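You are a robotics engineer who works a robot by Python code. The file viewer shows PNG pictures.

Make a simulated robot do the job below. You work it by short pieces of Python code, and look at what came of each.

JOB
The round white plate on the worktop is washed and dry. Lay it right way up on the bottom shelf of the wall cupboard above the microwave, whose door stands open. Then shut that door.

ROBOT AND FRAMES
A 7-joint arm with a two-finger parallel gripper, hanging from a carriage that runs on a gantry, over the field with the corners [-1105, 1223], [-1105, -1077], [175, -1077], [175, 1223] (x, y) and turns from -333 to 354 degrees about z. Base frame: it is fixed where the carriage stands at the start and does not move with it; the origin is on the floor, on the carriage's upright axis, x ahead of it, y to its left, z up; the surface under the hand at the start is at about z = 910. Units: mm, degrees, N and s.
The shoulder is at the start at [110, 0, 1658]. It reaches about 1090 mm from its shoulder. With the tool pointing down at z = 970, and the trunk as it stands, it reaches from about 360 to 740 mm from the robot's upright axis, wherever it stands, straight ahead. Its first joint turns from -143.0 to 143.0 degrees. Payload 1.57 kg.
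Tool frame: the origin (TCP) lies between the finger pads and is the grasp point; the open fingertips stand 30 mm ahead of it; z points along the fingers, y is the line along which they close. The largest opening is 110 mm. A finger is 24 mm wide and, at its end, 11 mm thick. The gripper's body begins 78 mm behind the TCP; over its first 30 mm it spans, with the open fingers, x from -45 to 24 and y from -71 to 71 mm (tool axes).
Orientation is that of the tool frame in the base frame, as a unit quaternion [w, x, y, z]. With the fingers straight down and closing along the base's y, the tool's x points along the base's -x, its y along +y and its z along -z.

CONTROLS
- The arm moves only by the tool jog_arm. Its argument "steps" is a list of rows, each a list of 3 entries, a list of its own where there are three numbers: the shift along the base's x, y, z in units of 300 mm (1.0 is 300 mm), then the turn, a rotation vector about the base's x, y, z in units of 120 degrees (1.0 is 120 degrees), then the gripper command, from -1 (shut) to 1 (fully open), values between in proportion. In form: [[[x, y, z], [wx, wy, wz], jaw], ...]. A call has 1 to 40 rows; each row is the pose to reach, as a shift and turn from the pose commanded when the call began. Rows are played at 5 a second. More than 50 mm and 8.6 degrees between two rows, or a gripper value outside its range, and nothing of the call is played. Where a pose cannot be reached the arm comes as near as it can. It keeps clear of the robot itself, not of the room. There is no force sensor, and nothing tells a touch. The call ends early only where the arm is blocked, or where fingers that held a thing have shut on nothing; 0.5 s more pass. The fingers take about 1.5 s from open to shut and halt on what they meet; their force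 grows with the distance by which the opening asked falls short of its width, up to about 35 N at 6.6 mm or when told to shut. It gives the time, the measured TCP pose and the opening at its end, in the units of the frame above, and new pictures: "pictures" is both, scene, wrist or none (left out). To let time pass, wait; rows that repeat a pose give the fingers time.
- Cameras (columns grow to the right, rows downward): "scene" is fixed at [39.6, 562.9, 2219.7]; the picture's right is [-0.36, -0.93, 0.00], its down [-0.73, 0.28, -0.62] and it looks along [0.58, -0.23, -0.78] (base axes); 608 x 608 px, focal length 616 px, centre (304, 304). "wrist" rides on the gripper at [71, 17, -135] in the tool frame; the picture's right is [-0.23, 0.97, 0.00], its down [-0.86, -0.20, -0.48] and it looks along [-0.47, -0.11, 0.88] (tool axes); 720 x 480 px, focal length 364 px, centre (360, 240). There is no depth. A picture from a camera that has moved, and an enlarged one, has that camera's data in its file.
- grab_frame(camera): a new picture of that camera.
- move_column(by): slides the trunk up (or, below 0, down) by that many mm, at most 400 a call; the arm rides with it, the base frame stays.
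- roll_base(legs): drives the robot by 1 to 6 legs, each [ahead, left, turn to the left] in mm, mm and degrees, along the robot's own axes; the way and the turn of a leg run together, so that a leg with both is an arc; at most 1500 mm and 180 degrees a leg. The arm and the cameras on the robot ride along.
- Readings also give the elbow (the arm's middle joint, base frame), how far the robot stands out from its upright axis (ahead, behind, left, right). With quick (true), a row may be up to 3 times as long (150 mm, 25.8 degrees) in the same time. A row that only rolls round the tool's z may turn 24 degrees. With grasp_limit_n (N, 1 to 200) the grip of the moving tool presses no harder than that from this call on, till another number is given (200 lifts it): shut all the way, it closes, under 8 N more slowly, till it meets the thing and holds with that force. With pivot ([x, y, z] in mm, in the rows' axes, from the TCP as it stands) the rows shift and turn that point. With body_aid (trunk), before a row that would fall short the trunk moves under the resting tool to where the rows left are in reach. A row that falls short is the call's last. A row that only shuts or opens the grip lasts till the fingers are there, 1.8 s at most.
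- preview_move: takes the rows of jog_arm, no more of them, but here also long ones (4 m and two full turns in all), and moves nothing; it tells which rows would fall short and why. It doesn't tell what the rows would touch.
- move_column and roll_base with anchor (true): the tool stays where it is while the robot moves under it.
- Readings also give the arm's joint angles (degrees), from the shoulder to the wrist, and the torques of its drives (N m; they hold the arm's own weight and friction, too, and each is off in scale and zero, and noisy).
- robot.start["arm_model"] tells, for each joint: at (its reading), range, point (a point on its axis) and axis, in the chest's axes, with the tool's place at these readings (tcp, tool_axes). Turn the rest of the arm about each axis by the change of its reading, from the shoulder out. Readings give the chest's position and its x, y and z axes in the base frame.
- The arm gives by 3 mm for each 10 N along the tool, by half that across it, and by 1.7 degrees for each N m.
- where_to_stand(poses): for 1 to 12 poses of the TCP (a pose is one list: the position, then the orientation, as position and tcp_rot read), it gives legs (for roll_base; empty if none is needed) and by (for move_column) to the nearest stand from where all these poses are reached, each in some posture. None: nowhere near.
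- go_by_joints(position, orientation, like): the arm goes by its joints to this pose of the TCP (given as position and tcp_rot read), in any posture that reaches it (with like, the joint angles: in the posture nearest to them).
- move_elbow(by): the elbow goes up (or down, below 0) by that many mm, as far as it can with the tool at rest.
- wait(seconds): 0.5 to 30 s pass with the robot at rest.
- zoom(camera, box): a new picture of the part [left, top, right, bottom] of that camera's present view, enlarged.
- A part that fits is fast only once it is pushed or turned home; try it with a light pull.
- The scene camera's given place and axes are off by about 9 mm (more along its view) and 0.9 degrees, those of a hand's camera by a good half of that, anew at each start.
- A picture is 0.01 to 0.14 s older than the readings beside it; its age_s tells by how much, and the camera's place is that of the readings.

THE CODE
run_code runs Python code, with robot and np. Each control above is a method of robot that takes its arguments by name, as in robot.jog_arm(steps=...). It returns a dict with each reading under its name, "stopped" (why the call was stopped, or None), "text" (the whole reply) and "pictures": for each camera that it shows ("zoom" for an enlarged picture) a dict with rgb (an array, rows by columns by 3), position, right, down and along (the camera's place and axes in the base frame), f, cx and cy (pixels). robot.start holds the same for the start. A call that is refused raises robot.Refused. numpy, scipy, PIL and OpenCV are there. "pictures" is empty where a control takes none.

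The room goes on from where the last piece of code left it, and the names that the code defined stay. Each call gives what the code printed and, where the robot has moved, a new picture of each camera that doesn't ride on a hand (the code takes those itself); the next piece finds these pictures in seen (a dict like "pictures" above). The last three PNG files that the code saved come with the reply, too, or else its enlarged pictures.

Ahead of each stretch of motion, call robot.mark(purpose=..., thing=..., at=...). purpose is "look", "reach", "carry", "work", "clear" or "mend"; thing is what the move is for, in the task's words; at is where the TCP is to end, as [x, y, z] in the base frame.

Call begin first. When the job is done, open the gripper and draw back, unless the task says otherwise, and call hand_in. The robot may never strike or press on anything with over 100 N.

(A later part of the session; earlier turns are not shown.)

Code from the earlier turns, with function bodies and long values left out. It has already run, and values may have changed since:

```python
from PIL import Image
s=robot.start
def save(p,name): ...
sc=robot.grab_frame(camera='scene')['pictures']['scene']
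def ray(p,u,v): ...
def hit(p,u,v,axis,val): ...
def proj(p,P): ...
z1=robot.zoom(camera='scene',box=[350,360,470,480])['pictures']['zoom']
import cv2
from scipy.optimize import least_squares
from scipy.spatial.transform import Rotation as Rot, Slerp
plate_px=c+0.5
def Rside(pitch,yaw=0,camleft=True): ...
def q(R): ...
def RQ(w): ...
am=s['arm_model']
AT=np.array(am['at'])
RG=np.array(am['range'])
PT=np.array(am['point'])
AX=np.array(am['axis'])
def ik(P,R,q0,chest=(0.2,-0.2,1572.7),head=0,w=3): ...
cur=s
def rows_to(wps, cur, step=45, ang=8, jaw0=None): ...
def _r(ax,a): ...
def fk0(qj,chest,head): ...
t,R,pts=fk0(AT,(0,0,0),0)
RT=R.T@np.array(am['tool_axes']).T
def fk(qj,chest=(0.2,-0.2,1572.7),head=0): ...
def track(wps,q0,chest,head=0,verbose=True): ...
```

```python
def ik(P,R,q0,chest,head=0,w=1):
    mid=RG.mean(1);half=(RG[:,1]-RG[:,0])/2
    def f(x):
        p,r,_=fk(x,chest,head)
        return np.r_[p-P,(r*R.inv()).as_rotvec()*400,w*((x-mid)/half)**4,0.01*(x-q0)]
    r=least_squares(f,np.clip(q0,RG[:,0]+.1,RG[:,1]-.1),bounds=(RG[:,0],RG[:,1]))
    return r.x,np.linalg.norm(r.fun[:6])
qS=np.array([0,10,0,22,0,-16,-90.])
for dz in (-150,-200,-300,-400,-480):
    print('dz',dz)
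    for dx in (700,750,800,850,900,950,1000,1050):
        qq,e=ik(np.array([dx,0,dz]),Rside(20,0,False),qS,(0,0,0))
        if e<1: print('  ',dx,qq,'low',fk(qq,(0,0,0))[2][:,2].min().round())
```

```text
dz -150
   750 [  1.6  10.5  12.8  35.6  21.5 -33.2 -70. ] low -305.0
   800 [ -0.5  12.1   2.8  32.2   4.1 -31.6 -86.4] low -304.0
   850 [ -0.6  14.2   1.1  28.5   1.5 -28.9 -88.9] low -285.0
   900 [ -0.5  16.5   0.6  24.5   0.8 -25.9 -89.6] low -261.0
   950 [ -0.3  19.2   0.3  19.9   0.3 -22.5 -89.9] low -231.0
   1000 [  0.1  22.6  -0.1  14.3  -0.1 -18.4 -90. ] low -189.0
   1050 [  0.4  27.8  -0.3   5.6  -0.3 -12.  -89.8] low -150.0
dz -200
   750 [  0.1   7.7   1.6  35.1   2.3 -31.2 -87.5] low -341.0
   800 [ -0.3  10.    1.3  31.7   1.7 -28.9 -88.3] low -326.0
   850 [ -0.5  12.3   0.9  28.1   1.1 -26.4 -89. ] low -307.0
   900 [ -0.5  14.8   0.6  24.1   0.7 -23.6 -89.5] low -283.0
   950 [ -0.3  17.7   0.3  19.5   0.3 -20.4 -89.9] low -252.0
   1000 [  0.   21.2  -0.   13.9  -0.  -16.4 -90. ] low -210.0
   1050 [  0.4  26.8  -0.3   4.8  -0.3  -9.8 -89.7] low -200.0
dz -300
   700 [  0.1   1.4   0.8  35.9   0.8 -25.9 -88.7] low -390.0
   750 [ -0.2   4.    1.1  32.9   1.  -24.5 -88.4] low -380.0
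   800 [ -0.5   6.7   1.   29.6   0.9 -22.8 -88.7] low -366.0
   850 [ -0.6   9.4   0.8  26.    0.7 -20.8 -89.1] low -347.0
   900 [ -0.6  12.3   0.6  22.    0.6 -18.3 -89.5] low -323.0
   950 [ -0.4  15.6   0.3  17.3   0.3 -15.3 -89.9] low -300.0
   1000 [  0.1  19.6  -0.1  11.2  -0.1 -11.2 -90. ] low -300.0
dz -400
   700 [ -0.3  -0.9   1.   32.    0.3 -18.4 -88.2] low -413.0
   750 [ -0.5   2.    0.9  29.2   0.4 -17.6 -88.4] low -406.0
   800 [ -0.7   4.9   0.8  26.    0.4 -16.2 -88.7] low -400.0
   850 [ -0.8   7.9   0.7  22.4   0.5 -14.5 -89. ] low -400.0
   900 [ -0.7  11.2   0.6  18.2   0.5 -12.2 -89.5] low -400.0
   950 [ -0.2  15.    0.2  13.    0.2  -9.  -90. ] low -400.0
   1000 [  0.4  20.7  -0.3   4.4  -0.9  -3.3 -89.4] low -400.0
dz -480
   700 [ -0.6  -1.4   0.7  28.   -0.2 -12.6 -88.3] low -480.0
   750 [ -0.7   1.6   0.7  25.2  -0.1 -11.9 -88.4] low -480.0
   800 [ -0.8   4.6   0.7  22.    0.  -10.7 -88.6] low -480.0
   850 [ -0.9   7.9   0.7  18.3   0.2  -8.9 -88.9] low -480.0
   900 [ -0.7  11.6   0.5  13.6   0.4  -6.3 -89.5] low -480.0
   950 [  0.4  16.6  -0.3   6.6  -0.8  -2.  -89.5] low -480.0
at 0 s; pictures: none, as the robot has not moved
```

```python
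cl=False
for ch in [(-180,300,1573),(-160,200,1573),(-300,250,1573)]:
    qq,e=ik(np.array([380,84,930]),Rside(12,0,cl),np.array([10,-5,0,22,0,-3,-90.]),ch);print(ch,qq,e)
    W=[((495,84,928),Rside(20,0,cl),0),((485,100,1050),Rside(20,0,cl),0),((470,150,1220),Rside(20,0,cl),0),((550,230,1340),Rside(20,0,cl),0),((580,340,1480),Rside(20,0,cl),0),((850,340,1470),Rside(20,0,cl),0),((850,340,1445),Rside(20,0,cl),0)]
    track(W,qq,ch)
    for t in np.linspace(0,1,7):
        p,r,pts=fk(AT+(qq-AT)*t,ch);print('     j',p,r.as_matrix()[:,2]*10)
```

```text
(-180, 300, 1573) [ -3.9  -3.8  18.   13.3   4.9  11.4 -57.3] 0.0015061004112826234
   [495.  84. 928.] [-21.2   0.7  21.8   8.8  -1.6   8.1 -41.7] err 0.0 elb [  68.2  142.7 1138.9] wr [ 276.    84.  1007.7]
   [ 485.  100. 1050.] [-12.4  -4.8  32.4  20.    9.   -1.  -30.5] err 0.0 elb [  25.4   91.5 1211.9] wr [ 266.1  100.  1129.7]
   [ 470.  150. 1220.] [ 24.5  -0.1  32.9  33.8  45.8 -13.5 -63. ] err 0.1 elb [  10.    93.  1268.3] wr [ 251.1  150.  1299.7]
   [ 550.  230. 1340.] [ 11.1   6.7  27.1  34.8  41.  -23.9 -57.1] err 0.0 elb [ 142.1  125.3 1316.4] wr [ 331.1  230.  1419.7]
   [ 580.  340. 1480.] [ -6.9  14.5  27.   34.4  41.5 -33.  -51.5] err 0.0 elb [ 244.9  204.4 1420.7] wr [ 361.1  340.  1559.7]
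   [ 850.  340. 1470.] [-16.4  27.5   9.2   8.5   3.6 -15.6 -90.9] err 0.1 elb [ 391.4  342.1 1485.7] wr [ 631.   340.  1549.7]
   [ 850.  340. 1445.] [-16.3  26.6   9.2   8.7   4.  -14.9 -90.5] err 0.0 elb [ 389.2  341.1 1467.1] wr [ 631.   340.  1524.7]
     j [ 518.7   64.1 1000.3] [  0.   0. -10.]
     j [519.2  -4.7 930.8] [ 1.7 -2.2 -9.6]
     j [510.  -56.8 892.7] [ 3.5 -4.  -8.5]
     j [495.7 -78.2 881.1] [ 5.4 -4.8 -6.9]
     j [474.9 -60.5 887.5] [ 7.4 -4.4 -5.1]
     j [439.6  -3.3 904.4] [ 9.  -2.6 -3.5]
     j [380.  84. 930.] [ 9.8 -0.  -2.1]
(-160, 200, 1573) [  0.3  -6.3  11.2  18.5   6.1   7.5 -73.4] 0.0007785434183677598
   [495.  84. 928.] [-10.   -1.5  14.3  16.5   8.5   1.9 -67.6] err 0.0 elb [  43.6   91.1 1110.7] wr [ 276.    84.  1007.7]
   [ 485.  100. 1050.] [  0.4  -4.3  19.3  26.4  12.7  -7.1 -63.7] err 0.0 elb [  16.    69.2 1154.5] wr [ 266.1  100.  1129.7]
   [ 470.  150. 1220.] [ 14.2  -3.5   9.   37.   17.6 -21.4 -84.4] err 4.9 elb [  40.8  131.1 1182. ] wr [ 254.1  148.9 1295.8]
   [ 550.  230. 1340.] [ -6.5   4.6  -2.9  37.   -9.3 -30.4 -92.9] err 12.0 elb [ 177.6  240.8 1248.1] wr [ 331.1  230.  1419.7]
   [ 580.  340. 1480.] [-24.2  13.9  -1.7  34.3 -27.1 -36.  -91.9] err 0.0 elb [ 253.9  347.1 1366.4] wr [ 361.1  340.  1559.7]
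   [ 850.  340. 1470.] [-11.5  26.3  -1.   10.7 -16.  -17.7 -75.9] err 0.1 elb [ 400.7  301.7 1471.5] wr [ 631.   340.  1549.7]
   [ 850.  340. 1445.] [-11.6  25.4  -0.9  10.8 -16.5 -17.  -75.2] err 0.0 elb [ 398.   301.2 1453.1] wr [ 631.   340.  1524.7]
     j [ 538.7  -35.9 1000.3] [  0.   0. -10.]
     j [549.6 -90.3 930.8] [ 1.8 -2.1 -9.6]
     j [ 549.2 -116.5  886.7] [ 3.7 -3.4 -8.6]
     j [ 536.1 -107.7  864.9] [ 5.8 -3.8 -7.2]
     j [505.9 -64.8 863.6] [ 7.6 -3.2 -5.6]
     j [454.    3.8 884.1] [ 9.  -1.8 -3.9]
     j [380.  84. 930.] [ 9.8 -0.  -2.1]
(-300, 250, 1573) [ -7.6   2.4  14.    9.8  -4.4  10.1 -58.3] 0.0018563194512936838
   [495.  84. 928.] [ -1.2  12.7  10.5   1.1 -31.7  11.  -50.8] err 0.1 elb [  89.2  150.3 1162.2] wr [ 276.    84.  1007.8]
   [ 485.  100. 1050.] [-43.5  -1.1  32.6  10.9 -14.    0.2  -1.6] err 0.1 elb [  26.9  102.1 1216.7] wr [ 266.1  100.  1129.6]
   [ 470.  150. 1220.] [ -8.3   2.5  34.2  26.3  36.5 -13.2 -54. ] err 0.4 elb [  12.8   77.4 1280.2] wr [ 251.1  150.  1299.7]
   [ 550.  230. 1340.] [-16.1  10.2  27.6  25.5  31.9 -20.9 -64.8] err 0.0 elb [ 120.1  154.4 1325.9] wr [ 331.   230.  1419.7]
   [ 580.  340. 1480.] [-30.7  17.6  25.2  23.5  20.8 -27.1 -70.2] err 0.0 elb [ 187.1  270.4 1417.4] wr [ 361.   340.  1559.7]
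   [ 850.  340. 1470.] [ -6.2  33.3  -0.2  -1.8 -15.7  -6.9 -73.2] err 89.5 elb [ 288.9  304.3 1547.6] wr [ 540.8  327.2 1536.7]
   [ 850.  340. 1445.] [ -6.2  32.7  -0.2  -1.8 -17.1  -6.3 -71.8] err 89.2 elb [ 289.3  304.4 1532.9] wr [ 541.1  327.2 1515.3]
     j [ 398.7   14.1 1000.3] [  0.   0. -10.]
     j [417.6 -34.5 945.4] [ 1.7 -2.1 -9.6]
     j [432.3 -65.2 913.7] [ 3.6 -3.6 -8.6]
     j [441.6 -70.  901.1] [ 5.6 -4.2 -7.1]
     j [440.7 -44.9 902.2] [ 7.5 -3.8 -5.4]
     j [422.7   8.8 912.6] [ 9.  -2.3 -3.7]
     j [380.  84. 930.] [ 9.8 -0.  -2.1]
at 0 s; pictures: none, as the robot has not moved
```

```python
z6=robot.zoom(camera='scene',box=[305,325,415,435])['pictures']['zoom']; save(z6,'a.png')
for ch in [(-160,270,1573),(-165,330,1573),(-160,300,1650)]:
    qq,e=ik(np.array([380,84,930]),Rside(12,0,cl),np.array([10,-5,0,22,0,-3,-90.]),ch);print(ch,qq,e)
    W=[((495,84,928),Rside(20,0,cl),0),((445,75,990),Rside(20,0,cl),0),((450,70,1240),Rside(20,0,cl),0),((560,170,1320),Rside(20,0,cl),0),((580,340,1480),Rside(20,0,cl),0),((860,340,1470),Rside(20,0,cl),0),((860,340,1445),Rside(20,0,cl),0)]
    track(W,qq,ch)
```

```text
(-160, 270, 1573) [ -1.7  -5.4  16.5  15.7   7.3  10.  -63.1] 0.001216642512864007
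   [495.  84. 928.] [-17.5  -1.4  20.4  12.7   6.8   5.3 -51.7] err 0.0 elb [  56.7  116.4 1131.1] wr [ 276.    84.  1007.7]
   [445.  75. 990.] [ -5.4  -5.6  25.5  20.1  10.9   1.2 -48.2] err 0.0 elb [  -9.6   83.2 1165.2] wr [ 226.1   75.  1069.7]
   [ 450.   70. 1240.] [ 39.9   0.7  31.8  34.8  64.1 -13.9 -80.5] err 0.2 elb [ -12.9   48.6 1273.1] wr [ 231.1   70.  1319.7]
   [ 560.  170. 1320.] [ 15.5   5.7  26.1  34.5  42.5 -22.3 -62.2] err 0.0 elb [ 139.4   83.8 1298.9] wr [ 341.   170.  1399.7]
   [ 580.  340. 1480.] [ -8.8  14.5  26.9  35.8  40.6 -34.9 -47.4] err 0.0 elb [ 264.1  192.  1423.8] wr [ 361.1  340.  1559.7]
   [ 860.  340. 1470.] [-20.6  26.8  10.5   9.6   1.5 -16.5 -87.8] err 0.1 elb [ 404.3  334.1 1478.1] wr [ 641.   340.  1549.7]
   [ 860.  340. 1445.] [-20.6  25.9  10.5   9.7   1.9 -15.8 -87.1] err 0.0 elb [ 402.   332.8 1459.6] wr [ 641.   340.  1524.7]
(-165, 330, 1573) [ -3.7  -3.7  19.4  11.9   3.4  13.2 -53.1] 0.001630612418674148
   [495.  84. 928.] [-19.9   0.9  22.7   7.5  -5.3  10.1 -37.7] err 0.0 elb [  77.6  160.3 1142.6] wr [ 276.    84.  1007.7]
   [445.  75. 990.] [ -9.4  -4.8  28.2  16.1   0.3   5.  -31.1] err 0.0 elb [   0.8  117.3 1178.8] wr [ 226.1   75.  1069.7]
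   [ 450.   70. 1240.] [  38.     2.1   32.8   31.2 -100.    13.1   83. ] err 0.7 elb [ -15.4   84.7 1280.6] wr [ 231.1   70.  1319.7]
   [ 560.  170. 1320.] [  19.3    6.5   27.2   32.2 -128.    20.1  108.8] err 0.0 elb [ 123.4  114.4 1305.1] wr [ 341.   170.  1399.7]
   [ 580.  340. 1480.] [   0.3   14.7   27.7   35.5 -131.5   32.4  130.7] err 0.0 elb [ 242.   198.5 1427.7] wr [ 361.1  340.  1559.7]
   [ 860.  340. 1470.] [ -31.    30.3   20.8    4.1 -164.    12.8   73.2] err 0.9 elb [ 394.9  373.6 1516.6] wr [ 640.5  339.4 1549.3]
   [ 860.  340. 1445.] [ -31.1   29.3   20.9    4.1 -162.1   12.1   73.1] err 0.0 elb [ 394.   373.1 1498.7] wr [ 641.   340.  1524.7]
(-160, 300, 1650) [  1.9   2.5  12.8   2.8 -11.4  20.8 -60.6] 0.0022113622732413624
   [495.  84. 928.] [  7.5   9.5  10.8  -0.7 -29.7  17.3 -57.9] err 0.1 elb [ 139.8  165.9 1196.3] wr [ 276.    84.1 1007.8]
   [445.  75. 990.] [ -1.2  -0.9  17.9  12.8 -21.5   8.5 -35.5] err 0.1 elb [  17.9  141.8 1196.1] wr [ 226.1   75.  1069.7]
   [ 450.   70. 1240.] [  28.9   -1.6   32.    29.4 -107.4    9.2   81.6] err 0.7 elb [ -20.9   82.9 1318.3] wr [ 231.1   70.  1319.7]
   [ 560.  170. 1320.] [  13.2    2.9   24.8   31.3 -140.6   17.4  108.9] err 0.0 elb [ 110.8  119.8 1327.4] wr [ 341.   170.  1399.7]
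   [ 580.  340. 1480.] [  -4.2    9.9   26.    36.  -146.    30.9  131. ] err 0.0 elb [ 229.5  198.8 1435.1] wr [ 361.1  340.  1559.7]
   [ 860.  340. 1470.] [ -31.5   26.1   19.5    6.  -164.    11.6   81.4] err 0.2 elb [ 391.8  356.2 1524.5] wr [ 640.9  339.9 1549.7]
   [ 860.  340. 1445.] [ -31.4   25.5   19.3    5.4 -162.8   10.5   80.8] err 0.0 elb [ 390.4  355.9 1510.6] wr [ 641.   340.  1524.7]
at 0 s; pictures: a.png
```

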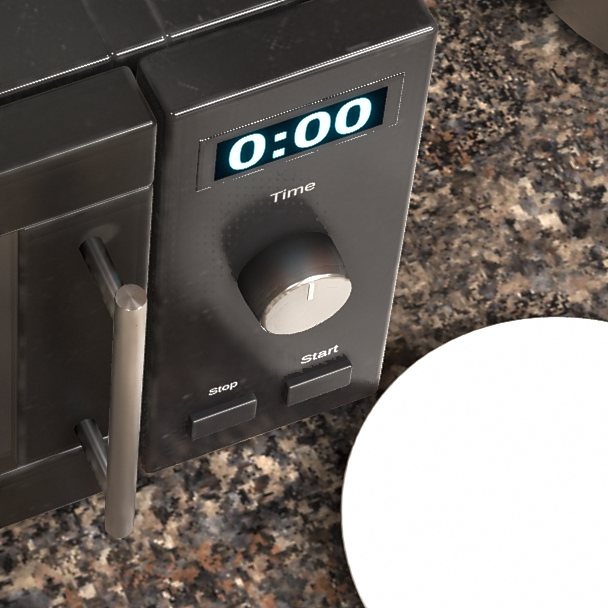

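```python
robot.mark(purpose='reach',thing='round white plate',at=[495,84,928])
cur=robot.roll_base(legs=[[-172,277,0]]);print(cur['text'])
w1=robot.grab_frame(camera='wrist')['pictures']['wrist'];save(w1,'a.png')
W=[((430,65,1000),Rot.from_rotvec((Rside(12,0,cl)*RQ(cur['tcp_rot']).inv()).as_rotvec()*0.5)*RQ(cur['tcp_rot']),0),((380,84,925),Rside(12,0,cl),0),((495,84,928),Rside(20,0,cl),0),((445,75,990),Rside(20,0,cl),0),((450,70,1240),Rside(20,0,cl),0),((560,170,1320),Rside(20,0,cl),0),((580,340,1480),Rside(20,0,cl),0),((860,340,1470),Rside(20,0,cl),0),((860,340,1445),Rside(20,0,cl),0)]
rows=rows_to(W,cur,step=100,ang=25);print(len(rows),robot.preview_move(steps=rows)['text'])
for i,r in enumerate(rows): print(i+1,np.array(r[0])*300+cur['position'])
```

```text
time: 2.3
position: [527.8, 31.9, 999.8]
tcp_rot: [0.0, 0.004, 1.0, 0.001]
opening: 110.1
joint angles: [3.0, 26.7, 12.4, -3.6, 4.5, -22.2, -29.4]
joint torques: [0.44, 18.87, 2.95, 3.24, 0.36, 0.21, -0.28]
elbow: [368.5, 125.0, 1391.0]
trunk travel left (down, up): [-511.0, 84.0]
robot x, y, heading: [-169.9, 273.5, -0.5]
stands out: [764.0, 140.0, 130.0, 307.0]
chest position: [-168.3, 273.0, 1572.3]
chest axes: [[1.0, -0.0065, 0.0], [0.0065, 1.0, 0.0], [0.0, 0.0, 1.0]]
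21 every row is in reach
1 [495.2  42.9 999.9]
2 [462.6  54.  999.9]
3 [ 430.   65. 1000.]
4 [413.3  71.3 975. ]
5 [396.7  77.7 950. ]
6 [380.  84. 925.]
7 [437.5  84.  926.5]
8 [495.  84. 928.]
9 [445.  75. 990.]
10 [ 446.7   73.3 1073.3]
11 [ 448.3   71.7 1156.7]
12 [ 450.   70. 1240.]
13 [ 505.  120. 1280.]
14 [ 560.  170. 1320.]
15 [ 566.7  226.7 1373.3]
16 [ 573.3  283.3 1426.7]
17 [ 580.  340. 1480.]
18 [ 673.3  340.  1476.7]
19 [ 766.7  340.  1473.3]
20 [ 860.  340. 1470.]
21 [ 860.  340. 1445.]
at 2 s; pictures: scene, a.png
```

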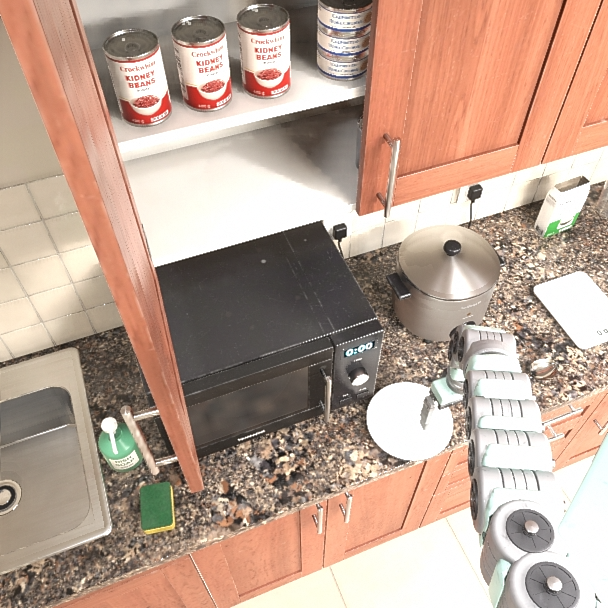

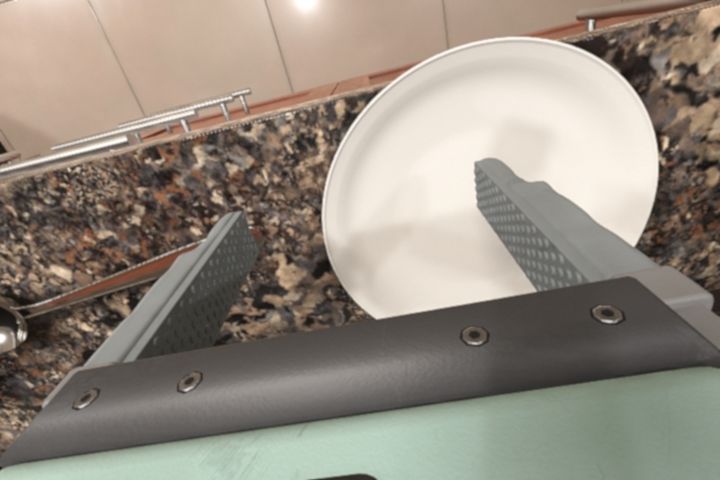

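```python
cur1=cur
wz=robot.zoom(camera='wrist',box=[310,0,670,340])['pictures']['zoom'];print(wz['rgb'].shape)
wz2=robot.zoom(camera='wrist',box=[440,130,580,230])['pictures']['zoom']
wz3=robot.zoom(camera='wrist',box=[150,190,290,290])['pictures']['zoom']
g=wz['rgb'].astype(float).mean(2)
Image.fromarray(np.clip((g-170)*255/75,0,255).astype(np.uint8)).resize((wz['rgb'].shape[1]*3//2,wz['rgb'].shape[0]*3//2)).save('a.png')
def toolpts(c,pts): return np.array(c['position'])+RQ(c['tcp_rot']).apply(pts)
def draw(p,pts,name,col=(255,0,0),r=2):
    im=np.ascontiguousarray(p['rgb']).copy()
    for u,v in proj(p,np.array(pts,float)):
        if abs(u)<5000 and abs(v)<5000: cv2.circle(im,(int(round(u)),int(round(v))),r,col,-1)
    Image.fromarray(im).save(name)
tips=toolpts(cur,[[x,y,30] for x in(-12,12) for y in (-66,-55,55,66)])
draw(wz2,tips,'b.png');draw(wz3,tips,'c.png')
```

```text
(480, 720, 3)
at 2 s; pictures: a.png, b.png, c.png
```

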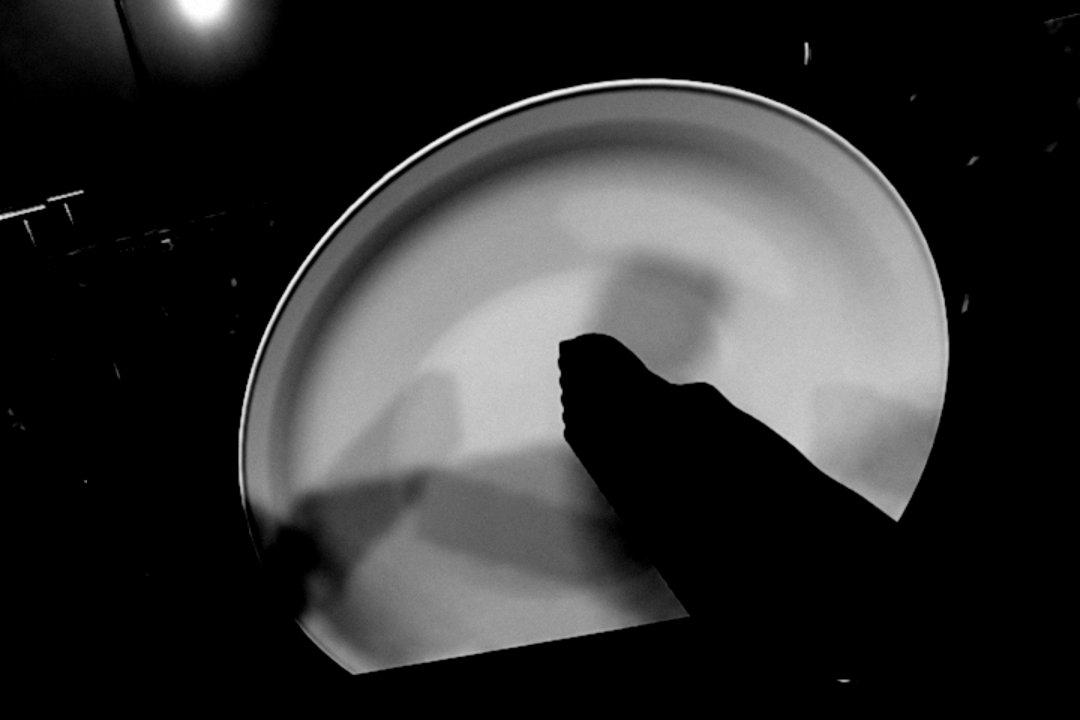

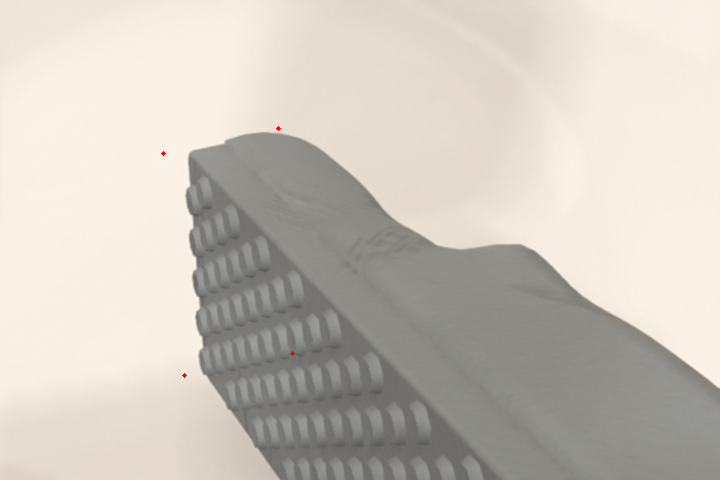

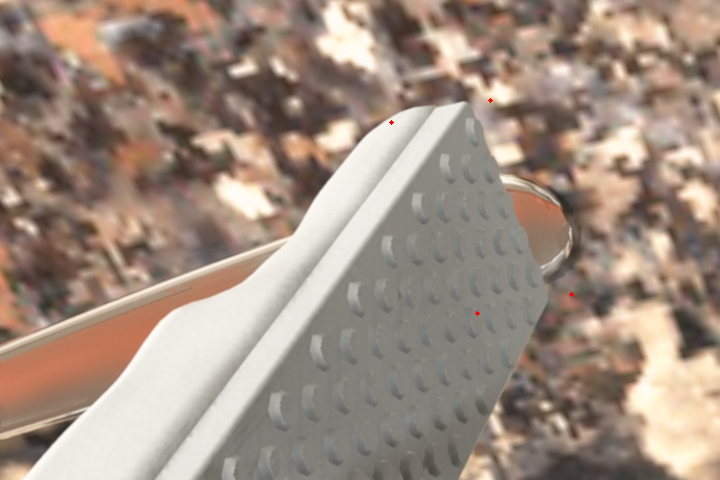

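```python
rim=np.array([(239,445),(245,400),(260,345),(300,270),(360,200),(440,138),(540,95),(650,78),(750,91),(830,128),(900,195),(938,270),(948,345),(940,420),(915,490),(325,652),(350,672)])/1.5
for zz in (920,925,930,935,940):
    P=np.array([hit(wz,u,v,2,zz) for u,v in rim])
    r=least_squares(lambda q:np.hypot(P[:,0]-q[0],P[:,1]-q[1])-q[2],[590,85,100])
    print(zz,r.x,np.std(r.fun))
for uv in [(10,180),(200,130),(350,93),(620,28),(710,7)]: print(hit(w1,*uv,2,910))
def tri(obs):
    A=np.zeros((3,3));b=np.zeros(3);rs=[]
    for p,u,v in obs:
        o,d=ray(p,u,v);M=np.eye(3)-np.outer(d,d);A+=M;b+=M@o;rs.append((o,M))
    X=np.linalg.solve(A,b);return X,[round(float(np.linalg.norm(M@(X-o))),1) for o,M in rs]
for uv in [(600,82),(603,92),(608,122),(610,138),(614,170),(618,200)]:
    print(uv,hit(wz,uv[0]/1.5,uv[1]/1.5,2,928))
```

```text
920 [577.5 104.5 106.6] 0.2300117091458705
925 [574.7 103.3 104.1] 0.2246873640267515
930 [571.9 102.  101.6] 0.2193630189076315
935 [569.1 100.7  99.2] 0.21403867378852057
940 [566.3  99.4  96.7] 0.20871432866939993
[ 479.9 -190.2  910. ]
[479.5 -56.3 910. ]
[480.5  37.5 910. ]
[482.9 186.6 910. ]
[484.  231.6 910. ]
(600, 82) [470.9 114.4 928. ]
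(603, 92) [473.1 115.  928. ]
(608, 122) [479.9 115.7 928. ]
(610, 138) [483.5 116.  928. ]
(614, 170) [491.1 116.6 928. ]
(618, 200) [498.4 117.2 928. ]
at 2 s; pictures: none, as the robot has not moved
```

```python
from scipy.interpolate import PchipInterpolator, CubicSpline
def J(mm): return mm/55-1
def smooth(wps,cur,j0,step=45,ang=8,ease=2,start=None):
    P0=np.array(cur['position'],float) if start is None else np.array(start[0],float)
    R0=RQ(cur['tcp_rot']) if start is None else start[1]
    Ps=np.array([P0]+[w[0] for w in wps],float);Rs=[R0]+[w[1] for w in wps];js=[j0]+[w[2] for w in wps]
    L=[0]
    for i in range(len(wps)):
        L.append(L[-1]+max(1e-3,np.linalg.norm(Ps[i+1]-Ps[i])/step,np.degrees((Rs[i+1]*Rs[i].inv()).magnitude())/ang))
    fp=PchipInterpolator(L,Ps);fr=Slerp(L,Rot.concatenate(Rs))
    u=np.linspace(0,L[-1],600);pp=fp(u);rr=fr(u)
    d=np.maximum(np.linalg.norm(np.diff(pp,axis=0),axis=1)/step,np.degrees((rr[1:]*rr[:-1].inv()).magnitude())/ang)+1e-9
    S=np.r_[0,np.cumsum(d)];n=1
    while True:
        w=np.array([min(1,(k+1)/(ease+1),(n-k)/(ease+1)) for k in range(n)])
        if w.sum()>=S[-1]:break
        n+=1
    uu=np.minimum(np.interp(np.cumsum(w)/w.sum()*S[-1],S,u),L[-1])
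    poses=[(fp(x),fr(x),float(np.interp(x,L,js))) for x in uu]
    rows=[[((p-P0)/300).tolist(),(np.degrees((r*R0.inv()).as_rotvec())/120).tolist(),j] for p,r,j in poses]
    return rows,poses
def part(Ra,Rb,t): return Rot.from_rotvec((Rb*Ra.inv()).as_rotvec()*t)*Ra
Rp=Rside(12,0,cl)
rows,poses=smooth([((425,62,995),part(RQ(cur['tcp_rot']),Rp,.5),J(75)),((375,92,925),Rp,J(44))],cur,1)
for p,r,j in poses:
    o=(j+1)*27.5+11;T=p+r.apply([[x,y,30] for x in(-12,12) for y in(-o,o)]);print(p,'tips xmax',T[:,0].max().round(),'zmin',T[:,2].min().round())
pv=robot.preview_move(steps=rows)['text'];print(pv)
if pv.startswith('every'):
    robot.mark(purpose='reach',thing='round white plate',at=[375,92,925])
    cur=robot.jog_arm(steps=rows,pictures='wrist');print(cur['text']);w2=cur['pictures']['wrist'];save(w2,'a.png');cur2=cur
```

```text
[522.1  33.2 999.8] tips xmax 536.0 zmin 968.0
[510.9  35.9 999.7] tips xmax 530.0 zmin 965.0
[494.7  39.9 999.4] tips xmax 520.0 zmin 959.0
[479.5  44.  999. ] tips xmax 511.0 zmin 955.0
[465.2  48.  998.4] tips xmax 502.0 zmin 950.0
[452.   52.  997.6] tips xmax 493.0 zmin 946.0
[440.2  56.  996.6] tips xmax 484.0 zmin 943.0
[429.7  60.  995.6] tips xmax 475.0 zmin 941.0
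[420.6  64.  994. ] tips xmax 468.0 zmin 939.0
[411.9  68.  989.9] tips xmax 460.0 zmin 935.0
[403.8  72.  983.1] tips xmax 451.0 zmin 929.0
[396.3  76.  974.2] tips xmax 442.0 zmin 922.0
[389.5  80.  963.6] tips xmax 434.0 zmin 914.0
[383.6  84.  951.5] tips xmax 426.0 zmin 905.0
[378.8  88.  938.5] tips xmax 418.0 zmin 896.0
[376.1  90.7 929.5] tips xmax 413.0 zmin 890.0
[375.  92. 925.] tips xmax 411.0 zmin 886.0
would fall short: row 5, 6, 7, 8, 9, 10, 11, 12, 13, 14, 15, 16, 17 (row 5: joint 3, 4 at its end (1 is at the shoulder); short by 13.0 mm and 6.0 degrees; another posture of the arm reaches the last pose; with body_aid the robot looks for a place from which the rows are in reach)
at 2 s; pictures: scene
```

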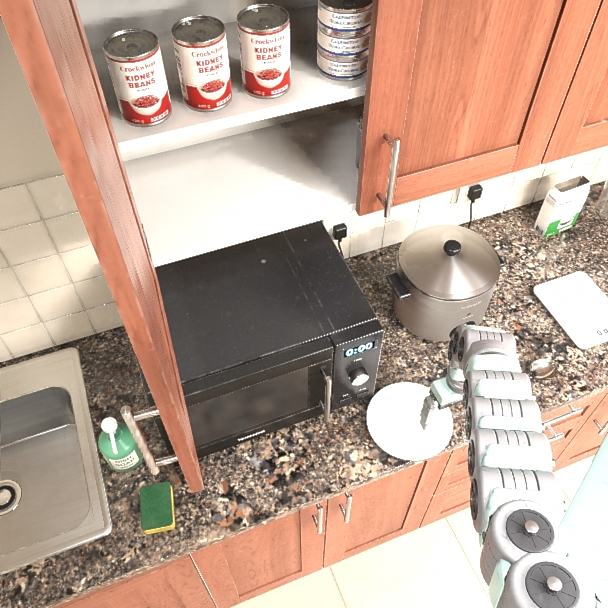

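```python
def chest(c):
    a=c['chest axes'][0];return np.array(c['chest position']),np.degrees(np.arctan2(a[1],a[0]))
ch,hd=chest(cur)
P0=np.array(cur['position']);R0=RQ(cur['tcp_rot'])
qq=np.array(cur['joint angles'])
for j4 in (-3.6,0,3,6,8,9,10):
    def f(x):
        p,r,_=fk(x,ch,hd);return np.r_[p-P0,(r*R0.inv()).as_rotvec()*400,(x[3]-j4)*.3]
    qq=least_squares(f,qq).x;print(qq,fk(qq,ch,hd)[2][9])
track(poses[1::3],qq,ch,hd)
for tgt,Rt in [((400,80,1000),Rp),((375,92,1040),Rp)]:
    q1,e=ik(np.array(tgt),Rt,np.array([0,-5,15,22,0,3,-60.]),ch,hd);print(tgt,q1,e)
    for t in np.linspace(0,1,7):
        p,r,pts=fk(AT+(q1-AT)*t,ch,hd);print('     j',p)
```

```text
[  2.7  26.7  12.8  -3.6   4.8 -22.2 -29.7] [ 368.2  123.7 1388.8]
[ -1.1  24.3  14.9  -0.    8.9 -25.1 -29.9] [ 357.1  131.  1365.4]
[ -0.1  22.4  14.3   3.   11.  -27.3 -28.2] [ 347.   129.8 1346.2]
[  5.3  20.7  11.1   6.   10.3 -29.3 -25.4] [ 337.2  123.6 1327.8]
[ 14.2  19.8   5.3   8.    5.5 -30.7 -23.1] [ 331.1  117.  1315.8]
[ 22.   19.7   0.    8.5   0.1 -31.  -21.9] [ 328.8  113.1 1312.9]
[ 22.   19.7   0.    8.5   0.1 -31.  -21.9] [ 328.8  113.1 1312.8]
   [510.9  35.9 999.7] [ 20.5  15.    0.5  15.2  -1.3 -33.6 -26.4] err 0.1 elb [ 288.1  135.3 1267.6] wr [ 494.    51.1 1231.6]
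   [465.2  48.  998.4] [ 17.5   6.3   2.5  25.1  -1.4 -32.5 -38.9] err 0.0 elb [ 178.7  175.7 1194.5] wr [ 391.8   99.3 1213.4]
   [429.7  60.  995.6] [ 18.   -0.2   5.   28.9   2.5 -25.5 -50.4] err 0.0 elb [  71.8  193.5 1152.9] wr [ 298.5  126.7 1176.2]
   [403.8  72.  983.1] [ 19.3  -4.4   9.4  28.1  11.9 -14.4 -63.9] err 0.0 elb [ -19.   190.4 1130.4] wr [ 222.4  131.1 1116.9]
   [383.6  84.  951.5] [  6.2  -6.3  16.4  22.   20.1   0.1 -69. ] err 0.0 elb [ -68.3  146.2 1123.5] wr [ 167.5  113.7 1033.4]
   [375.  92. 925.] [ -6.1  -5.6  16.5  15.3  14.4  10.1 -68.1] err 0.0 elb [ -61.7  128.  1109.5] wr [147.1  92.  973.5]
(400, 80, 1000) [  4.   -6.1  20.9  20.5   3.6   5.2 -52.8] 0.000725612430403871
     j [528.8  32.6 999.6]
     j [524.3 -64.6 943.9]
     j [ 509.5 -137.5  925. ]
     j [ 494.8 -165.6  933.6]
     j [ 480.3 -136.5  954.3]
     j [454.2 -50.  976. ]
     j [ 400.   80. 1000.]
(375, 92, 1040) [ 11.9  -8.   24.3  24.5   5.1   3.  -50.4] 0.0020334882978025343
     j [528.8  32.6 999.6]
     j [514.4 -91.3 950.8]
     j [ 485.9 -184.9  945.7]
     j [ 462.4 -220.6  969.8]
     j [ 447.8 -182.7  999.8]
     j [ 426.7  -72.3 1020.7]
     j [ 375.   92. 1040.]
at 2 s; pictures: none, as the robot has not moved
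```

```python
robot.mark(purpose='reach',thing='round white plate',at=[375,92,925])
cur=robot.move_elbow(by=-62);print(cur['text'])
rows,poses=smooth([((425,62,995),part(RQ(cur['tcp_rot']),Rp,.5),J(75)),((375,92,925),Rp,J(44))],cur,1)
pv=robot.preview_move(steps=rows)['text'];print(pv)
if pv.startswith('every'):
    cur=robot.jog_arm(steps=rows,pictures='wrist');print(cur['text']);w2=cur['pictures']['wrist'];save(w2,'a.png');cur2=cur
```

```text
time: 3.7
position: [526.4, 34.2, 999.8]
tcp_rot: [0.0, 0.004, 1.0, 0.001]
opening: 110.1
joint angles: [5.4, 20.8, 10.9, 5.9, 9.9, -29.3, -25.3]
joint torques: [-0.19, 16.99, 4.77, 3.7, 0.41, 0.22, -0.2]
elbow: [335.4, 126.5, 1327.8]
trunk travel left (down, up): [-511.0, 84.0]
robot x, y, heading: [-170.8, 269.8, -0.2]
stands out: [764.0, 140.0, 130.0, 307.0]
chest position: [-168.6, 273.5, 1572.6]
chest axes: [[1.0, -0.0064, 0.0], [0.0064, 1.0, 0.0], [0.0, 0.0, 1.0]]
every row is in reach
time: 7.8
position: [377.0, 92.1, 924.9]
tcp_rot: [0.445, -0.549, 0.549, -0.447]
opening: 44.0
joint angles: [8.1, -3.9, 13.4, 15.6, -14.3, 10.6, -52.4]
joint torques: [-0.32, 4.47, 6.72, 3.43, 1.02, 1.15, -0.3]
elbow: [-58.6, 154.1, 1099.8]
joints allow a turn about the tool's z of: [280.0, -140.0]
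trunk travel left (down, up): [-511.0, 84.0]
robot x, y, heading: [-170.8, 269.7, -0.2]
stands out: [584.0, 140.0, 130.0, 275.0]
chest position: [-168.6, 273.5, 1572.5]
chest axes: [[1.0, -0.0064, 0.0], [0.0064, 1.0, 0.0], [0.0, 0.0, 1.0]]
at 8 s; pictures: scene, a.png
```

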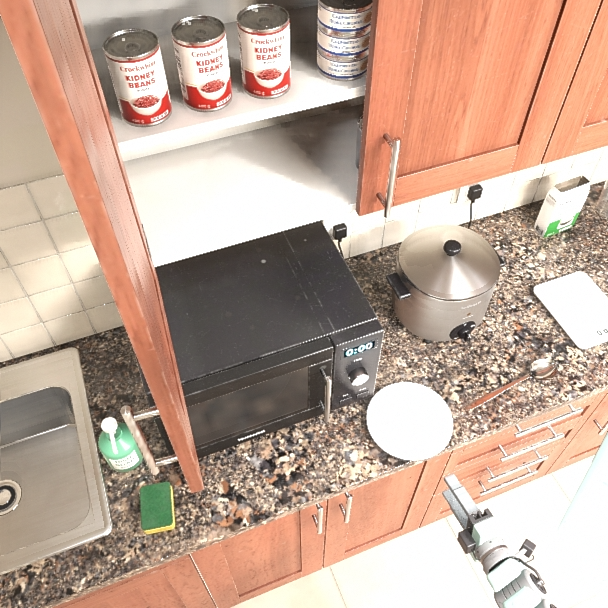

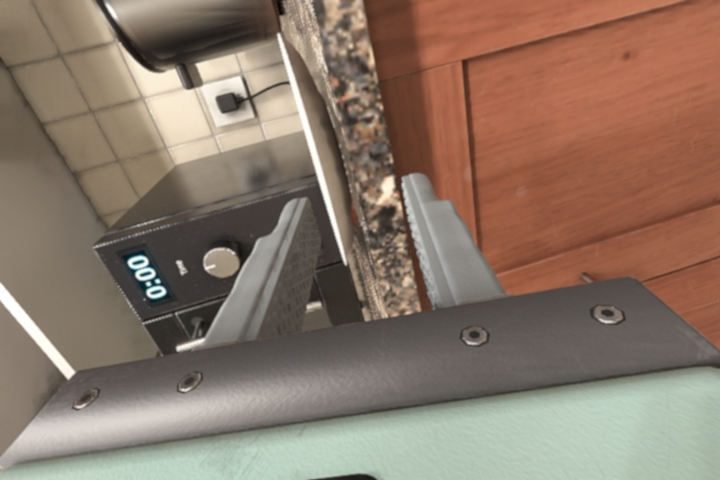

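```python
def level(p,target,f,W=1200,H=600):
    a=np.array(target,float)-p['position'];a/=np.linalg.norm(a)
    r=np.cross(a,[0,0,1]);r/=np.linalg.norm(r);d=np.cross(a,r)
    K=np.array([[p['f'],0,p['cx']-.5],[0,p['f'],p['cy']-.5],[0,0,1]]);Kv=np.array([[f,0,W/2-.5],[0,f,H/2-.5],[0,0,1]])
    Hm=K@np.array([p['right'],p['down'],p['along']])@np.array([r,d,a]).T@np.linalg.inv(Kv)
    im=cv2.warpPerspective(p['rgb'],Hm,(W,H),flags=cv2.INTER_CUBIC|cv2.WARP_INVERSE_MAP)
    return dict(rgb=im,position=np.array(p['position']),right=r,down=d,along=a,f=f,cx=W/2,cy=H/2)
print(w2['position'])
za=robot.zoom(camera='wrist',box=[200,20,440,280])['pictures']['zoom']
zb=robot.zoom(camera='wrist',box=[250,25,370,125])['pictures']['zoom']
zc=robot.zoom(camera='wrist',box=[290,180,410,275])['pictures']['zoom']
la=level(za,(570,101,925),1700);save(la,'a.png')
lb=level(zb,(545,35,922),4000);save(lb,'b.png')
lc=level(zc,(530,170,922),5000);save(lc,'c.png')
sg=robot.zoom(camera='scene',box=[430,465,540,575])['pictures']['zoom']
```

```text
[240.3  20.1 935.8]
at 8 s; pictures: a.png, b.png, c.png
```

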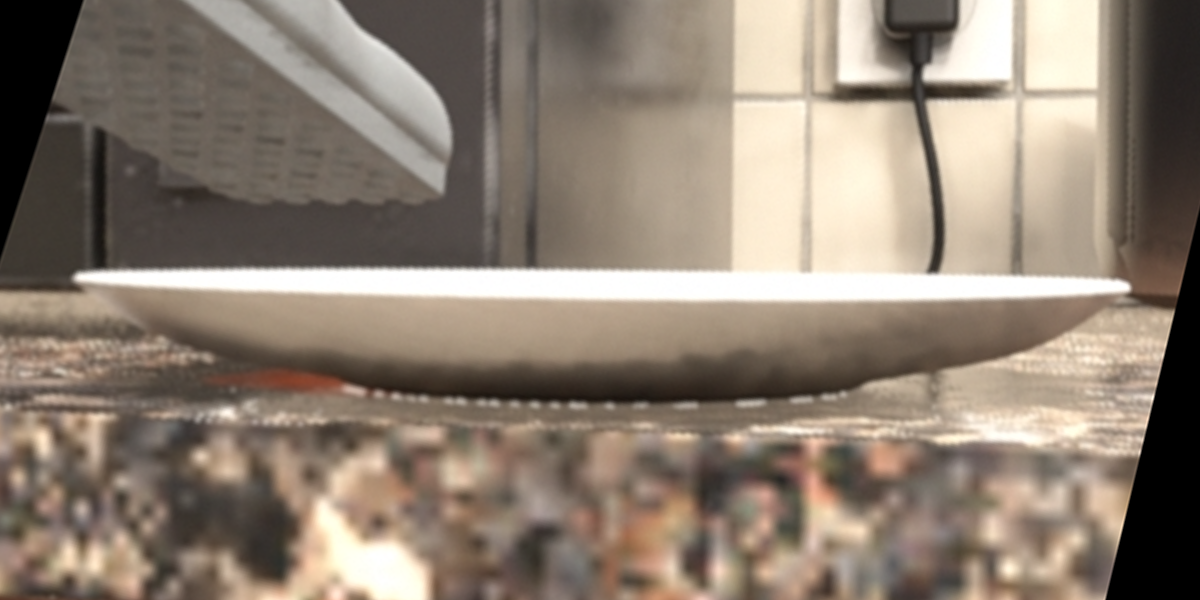

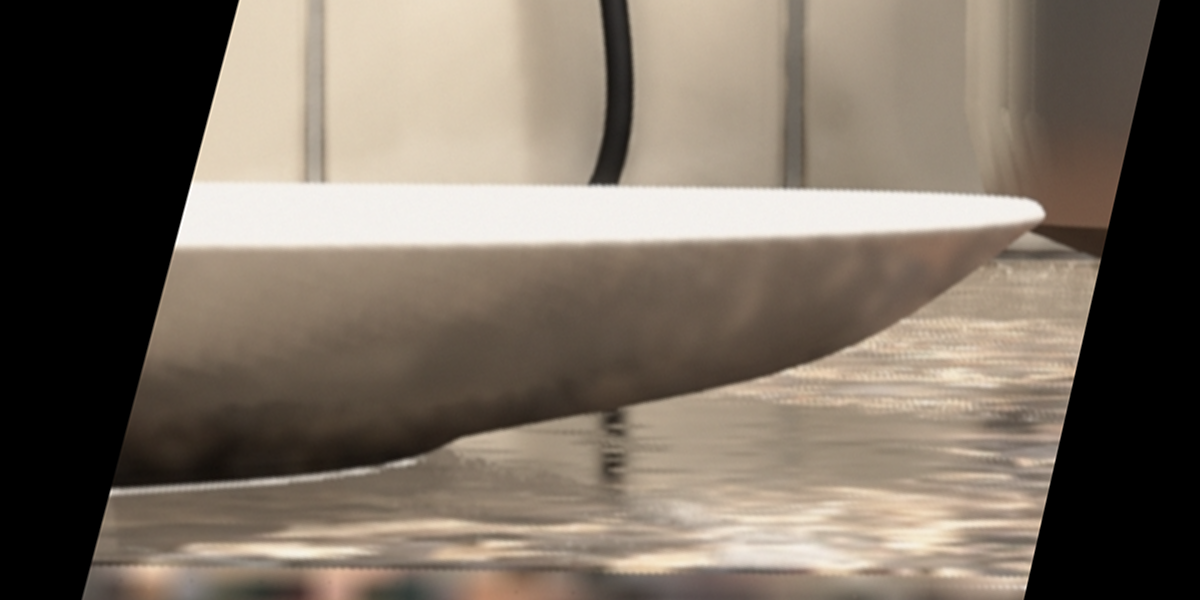

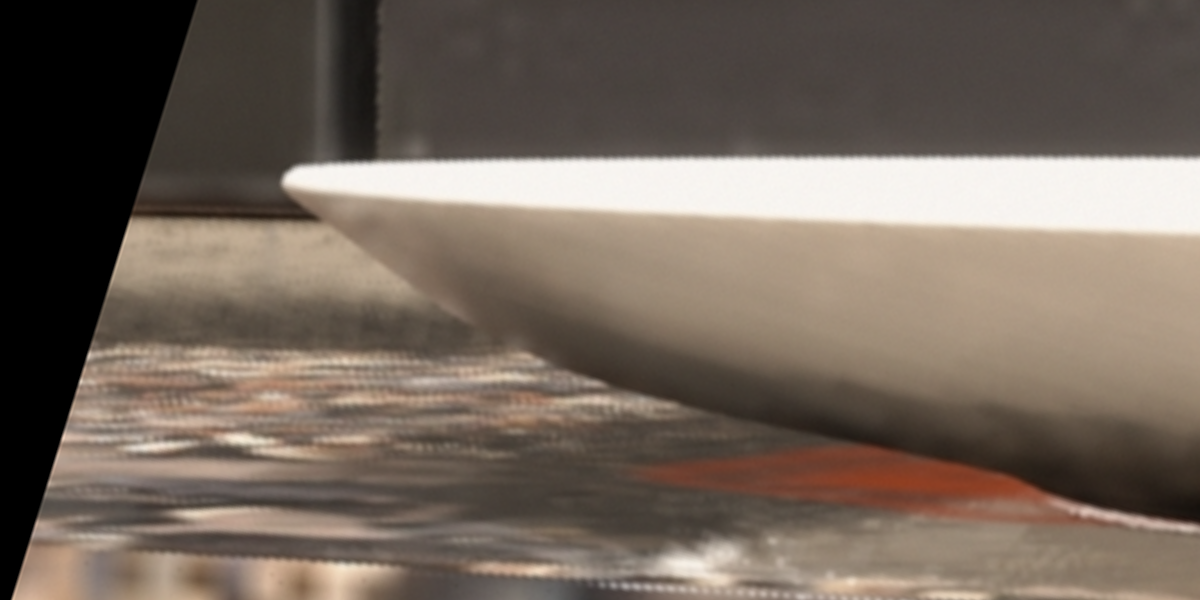

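```python
C=np.array([571,101.])
def rz(p,u,v,C):
    o,d=ray(p,u,v);t=((C-o[:2])@d[:2])/(d[:2]@d[:2]);X=o+t*d;return np.array([np.linalg.norm(X[:2]-C),X[2]])
print('right');
for uv in [(1030,198),(1045,213),(1030,230),(1000,256),(950,290),(900,320),(850,346),(780,372),(700,391),(600,412),(460,436),(420,456)]: print(rz(lb,*uv,C))
print('left')
for uv in [(295,166),(282,183),(320,218),(400,275),(480,328),(540,355),(620,386),(720,412),(860,442),(1010,476),(1070,510)]: print(rz(lc,*uv,C))
print('edge',hit(lb,150,565,0,481),hit(lb,1000,578,0,481),hit(lc,100,556,0,482),hit(lc,800,598,0,482))
print('wall foot',hit(lb,1060,259,0,1110))
print('near rim',hit(la,600,298,0,474),'far rim',hit(la,600,270,0,668))
print('upper tip',proj(la,toolpts(cur,[[12,-22,30],[-12,-22,30]])))
# finger profile on the side plane x=+12 (tool)
def tool_hit(p,c,u,v,axis,val):
    o,d=ray(p,u,v);Ri=RQ(c['tcp_rot']).inv();o=Ri.apply(o-np.array(c['position']));d=Ri.apply(d);return o+d*(val-o[axis])/d[axis]
zf=robot.zoom(camera='wrist',box=[370,160,560,320])['pictures']['zoom']
draw(zf,toolpts(cur,[[12,y,z] for y in (22,33) for z in (30,20,10,0,-10,-20,-30)]),'a.png')
for uv in [(190,153),(225,143),(265,132),(310,142),(350,172),(400,222),(460,249),(520,244),(590,300),(718,390)]: print(tool_hit(wz2,cur1,*uv,0,12))
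draw(sg,toolpts(cur,[[x,y,30] for y in (-33,-22,22,33) for x in (-12,12)]),'b.png')
```

```text
right
[100.  929.4]
[101.2 928.2]
[100.  926.8]
[ 97.6 924.7]
[ 93.6 921.9]
[ 89.5 919.3]
[ 85.4 917.1]
[ 79.6 914.9]
[ 73.  913.2]
[ 64.7 911.3]
[ 52.9 909.1]
[ 49.5 907.4]
left
[100.1 930.8]
[101.  929.7]
[ 98.5 927.4]
[ 93.3 923.6]
[ 88. 920.]
[ 84.1 918.2]
[ 78.8 916.1]
[ 72.1 914.3]
[ 62.8 912.1]
[ 52.7 909.8]
[ 48.7 907.5]
edge [481.   59.3 908.7] [481.    7.8 908.2] [482.  177.6 908.9] [482.  133.1 908.6]
wall foot [1110.   -37.1  905.5]
near rim [474.   77.4 928.4] far rim [668.  125.  929.6]
upper tip [[433.5 203.2]
 [225.1 205. ]]
[12.  57.1 28.5]
[12.  60.6 29.1]
[12.  64.6 29.7]
[12.  67.1 24.3]
[12.  67.4 14.7]
[12.  66.8  1.5]
[12.  68.6 -6.2]
[12.  72.5 -7.6]
[ 12.   72.3 -19.3]
[ 12.   72.8 -35.2]
at 8 s; pictures: a.png, b.png
```

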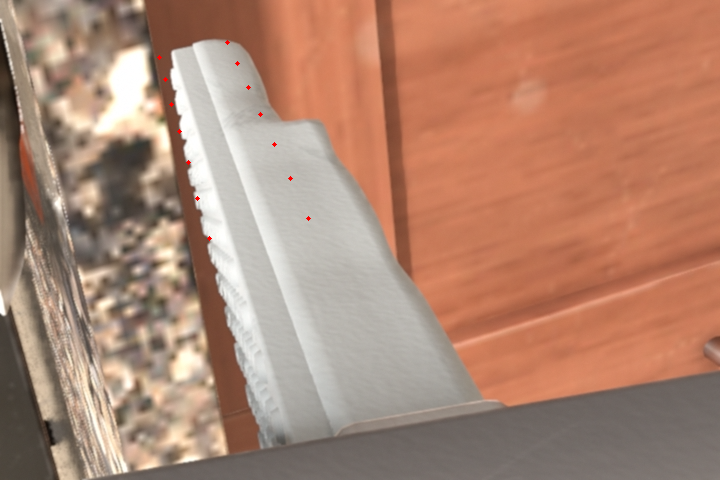

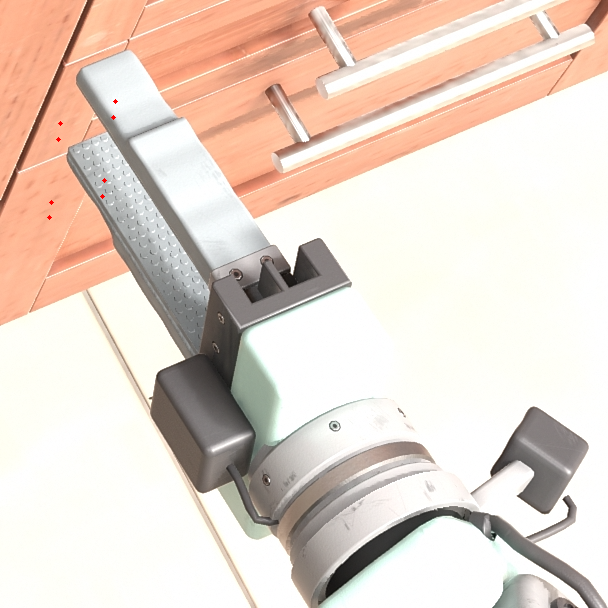

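```python
def corr(p,d):
    B=np.array([p['right'],p['down'],p['along']],float).T
    U,_,Vt=np.linalg.svd(B);B=U@Vt
    Bn=B@Rot.from_rotvec(np.radians(d[3:6])).as_matrix()
    o=dict(p);o['position']=np.array(p['position'])+B@d[:3];o['right'],o['down'],o['along']=Bn.T;return o
def topx(src,dst,u,v):
    o,d=ray(src,u,v);return tuple(proj(dst,np.array(dst['position'])+d*1000))
def linedist(p,u,v,P,D):
    o,d=ray(p,u,v);n=np.cross(np.array(P)-o,D);n/=np.linalg.norm(n);return n@d*1000  # mrad
def ptres(p,u,v,P): return (proj(p,P)-[u,v])/p['f']*1000
edge_w2=[topx(lb,w2,150,565),topx(lb,w2,1000,578),topx(lc,w2,100,556),topx(lc,w2,800,598)]
tan_w2=[topx(lb,w2,1045,213),topx(lc,w2,282,183)]
foot_w2=[topx(lb,w2,420,456),topx(lc,w2,1070,510)]
wall_w2=topx(lb,w2,1060,259)
mw_w2=[topx(la,w2,490,10),topx(la,w2,492,260)]
def resid(x):
    dw,ds=x[:6],x[6:12];cx_,cy_,R_,zr,xe,zw,xw,mx,my=x[12:21];r=[]
    r+=list(dw[:3]/3)+list(dw[3:]/.35)+list(ds[:3]/[6,6,10])+list(ds[3:]/.6)+[(zw-910)/2]
    # fingertip pad corners (backing corners, 1 mm behind the studs)
    for p,c,uv,t in [(wz2,cur1,(189,151),(12,56,30)),(wz3,cur1,(469,101),(12,-56,30)),(zf,cur2,(170,50),(12,23,30))]:
        r+=list(ptres(corr(p,dw),*uv,toolpts(c,t))/5)
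    p=corr(wz,dw)
    for u,v in rim[::2]:
        P=hit(p,u,v,2,zr);r.append((np.hypot(P[0]-cx_,P[1]-cy_)-R_)/1.2)
    p=corr(w1,dw)
    for uv in [(10,180),(200,130),(350,93),(620,28),(710,7)]: r.append(linedist(p,*uv,(xe,0,zw),(0,1,0))/8)
    p=corr(w2,dw)
    for uv in edge_w2: r.append(linedist(p,*uv,(xe,0,zw),(0,1,0))/2)
    r.append(linedist(p,*wall_w2,(xw,0,zw),(0,1,0))/2)
    for uv in tan_w2: r+=list((rz(p,*uv,np.array([cx_,cy_]))-[R_,zr])/.6)
    for uv in mw_w2: r.append(linedist(p,*uv,(mx,my,0),(0,0,1))/3)
    p=corr(z1,ds)
    for u,v in plate_px[::len(plate_px)//12]:
        P=hit(p,u,v,2,zr);r.append((np.hypot(P[0]-cx_,P[1]-cy_)-R_)/1.5)
    for uv in [(75,607),(320,511),(480,451),(606,402)]: r.append(linedist(p,*uv,(xe,0,zw),(0,1,0))/1.2)
    p=corr(sc,ds)
    for uv in [(0,362),(122,326),(350,257),(600,183)]: r.append(linedist(p,*uv,(xw,0,zw),(0,1,0))/2)
    p=corr(z6,ds)
    for uv in [(436,32),(379,385)]: r.append(linedist(p,*uv,(mx,my,0),(0,0,1))/1)
    r+=list(ptres(corr(sg,ds),68,152,toolpts(cur2,(-12,23,30)))/1)
    return np.array(r)
x0=np.r_[np.zeros(12),571,101,101,931,481,910,1110,680,150]
ba=least_squares(resid,x0,loss='soft_l1');np.set_printoptions(precision=2)
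print(ba.x[:6],ba.x[6:12],ba.x[12:]);print(np.sqrt(np.diag(np.linalg.inv(ba.jac.T@ba.jac))));print(ba.fun)
dw,ds=ba.x[:6],ba.x[6:12]
print('mw top corner',tri([(corr(w2,dw),94,245),(corr(z6,ds),436,28)]))
print('knob',tri([(corr(w2,dw),220,263),(corr(z6,ds),308,306)]))
print('mw handle top',tri([(corr(w2,dw),178,348),(corr(z6,ds),130,297)]))
```

```text
[ 0.18  0.1   4.47  0.2  -0.07 -0.36] [-0.33  2.29 -5.63 -0.68 -0.26  0.2 ] [ 570.52  100.73   99.51  929.09  483.08  908.76 1101.6   659.64  151.63]
[0.7  1.05 1.43 0.26 0.16 0.14 5.2  6.18 8.82 0.25 0.22 0.16 0.93 0.74 0.62 0.71 1.02 0.59 5.19 2.33 1.39]
[ 0.06  0.03  1.49  0.56 -0.19 -1.02 -0.06  0.38 -0.56 -1.14 -0.44  0.34 -0.62  0.18 -0.2  -0.07 -0.13 -0.16  0.9   0.27  0.07 -0.34  0.02  0.23 -0.01 -0.22
 -0.09  0.83 -0.37 -1.04 -0.85  0.03  0.37  0.42 -0.04 -0.2  -0.4  -0.19  0.02 -0.24  0.5   0.16 -0.3   0.3   0.05 -0.3  -0.37 -0.23 -0.06  0.32  0.06 -1.28
 -0.19 -0.32 -0.09  0.18 -0.19  0.45  0.66  0.18  0.21  0.1  -0.26  0.36 -0.21 -0.22  0.26 -0.73 -1.56]
mw top corner (array([ 662.22,  150.26, 1192.56]), [0.3, 0.3])
knob (array([ 636.85,  204.57, 1066.5 ]), [0.6, 0.6])
mw handle top (array([ 620.44,  289.57, 1150.42]), [0.5, 0.5])
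at 8 s; pictures: none, as the robot has not moved
```

```python
cmd=[np.array([376.5,91,925.]),Rp,J(44)]
def go(wps,step=45,ang=8,ease=2,pics='wrist',**kw):
    global cur,cmd
    rows,poses=smooth(wps,cur,cmd[2],step,ang,ease,start=cmd)
    pv=robot.preview_move(steps=rows)['text']
    if not pv.startswith('every'): print('NOT RUN',pv);return False
    cur=robot.jog_arm(steps=rows,pictures=pics,**kw)
    cmd=[np.array(wps[-1][0],float),wps[-1][1],wps[-1][2]]
    print(len(rows),'rows',{k:cur[k] for k in ('stopped','time','position','tcp_rot','opening','joint angles','joint torques','elbow')})
    return True
Rg=Rside(27,0,cl)
robot.mark(purpose='reach',thing='round white plate',at=[461.5,101,934])
go([((445,101,941),Rg,J(20))],step=25,ang=5)
w3=cur['pictures']['wrist'];cur3=cur;save(w3,'a.png')
zg=robot.zoom(camera='wrist',box=[280,120,440,240])['pictures']['zoom']
lg=level(corr(zg,dw),(480,101,922),2200,1000,900)
th=np.radians(np.arange(120,241,3))
ring=np.c_[570.5+99.5*np.cos(th),100.7+99.5*np.sin(th),np.full(len(th),929.1)]
draw(lg,np.r_[ring,[[483,y,908.8] for y in range(40,170,8)]],'b.png')
sg3=robot.zoom(camera='scene',box=[385,420,485,520])['pictures']['zoom']
draw(corr(sg3,ds),np.r_[ring,toolpts(cur,[[x,y,30] for y in (-21,-10,10) for x in (-12,12)])],'c.png')
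```

```text
6 rows {'stopped': None, 'time': 9.9, 'position': [444.7, 99.8, 941.1], 'tcp_rot': [-0.368, 0.603, -0.603, 0.371], 'opening': 19.0, 'joint angles': [-15.6, -5.3, 24.6, 18.6, -4.9, -0.9, -30.4], 'joint torques': [-0.16, 4.13, 9.38, 1.6, 0.12, 0.77, -0.33], 'elbow': [9.9, 91.2, 1157.5]}
at 10 s; pictures: scene, a.png, b.png, c.png
```

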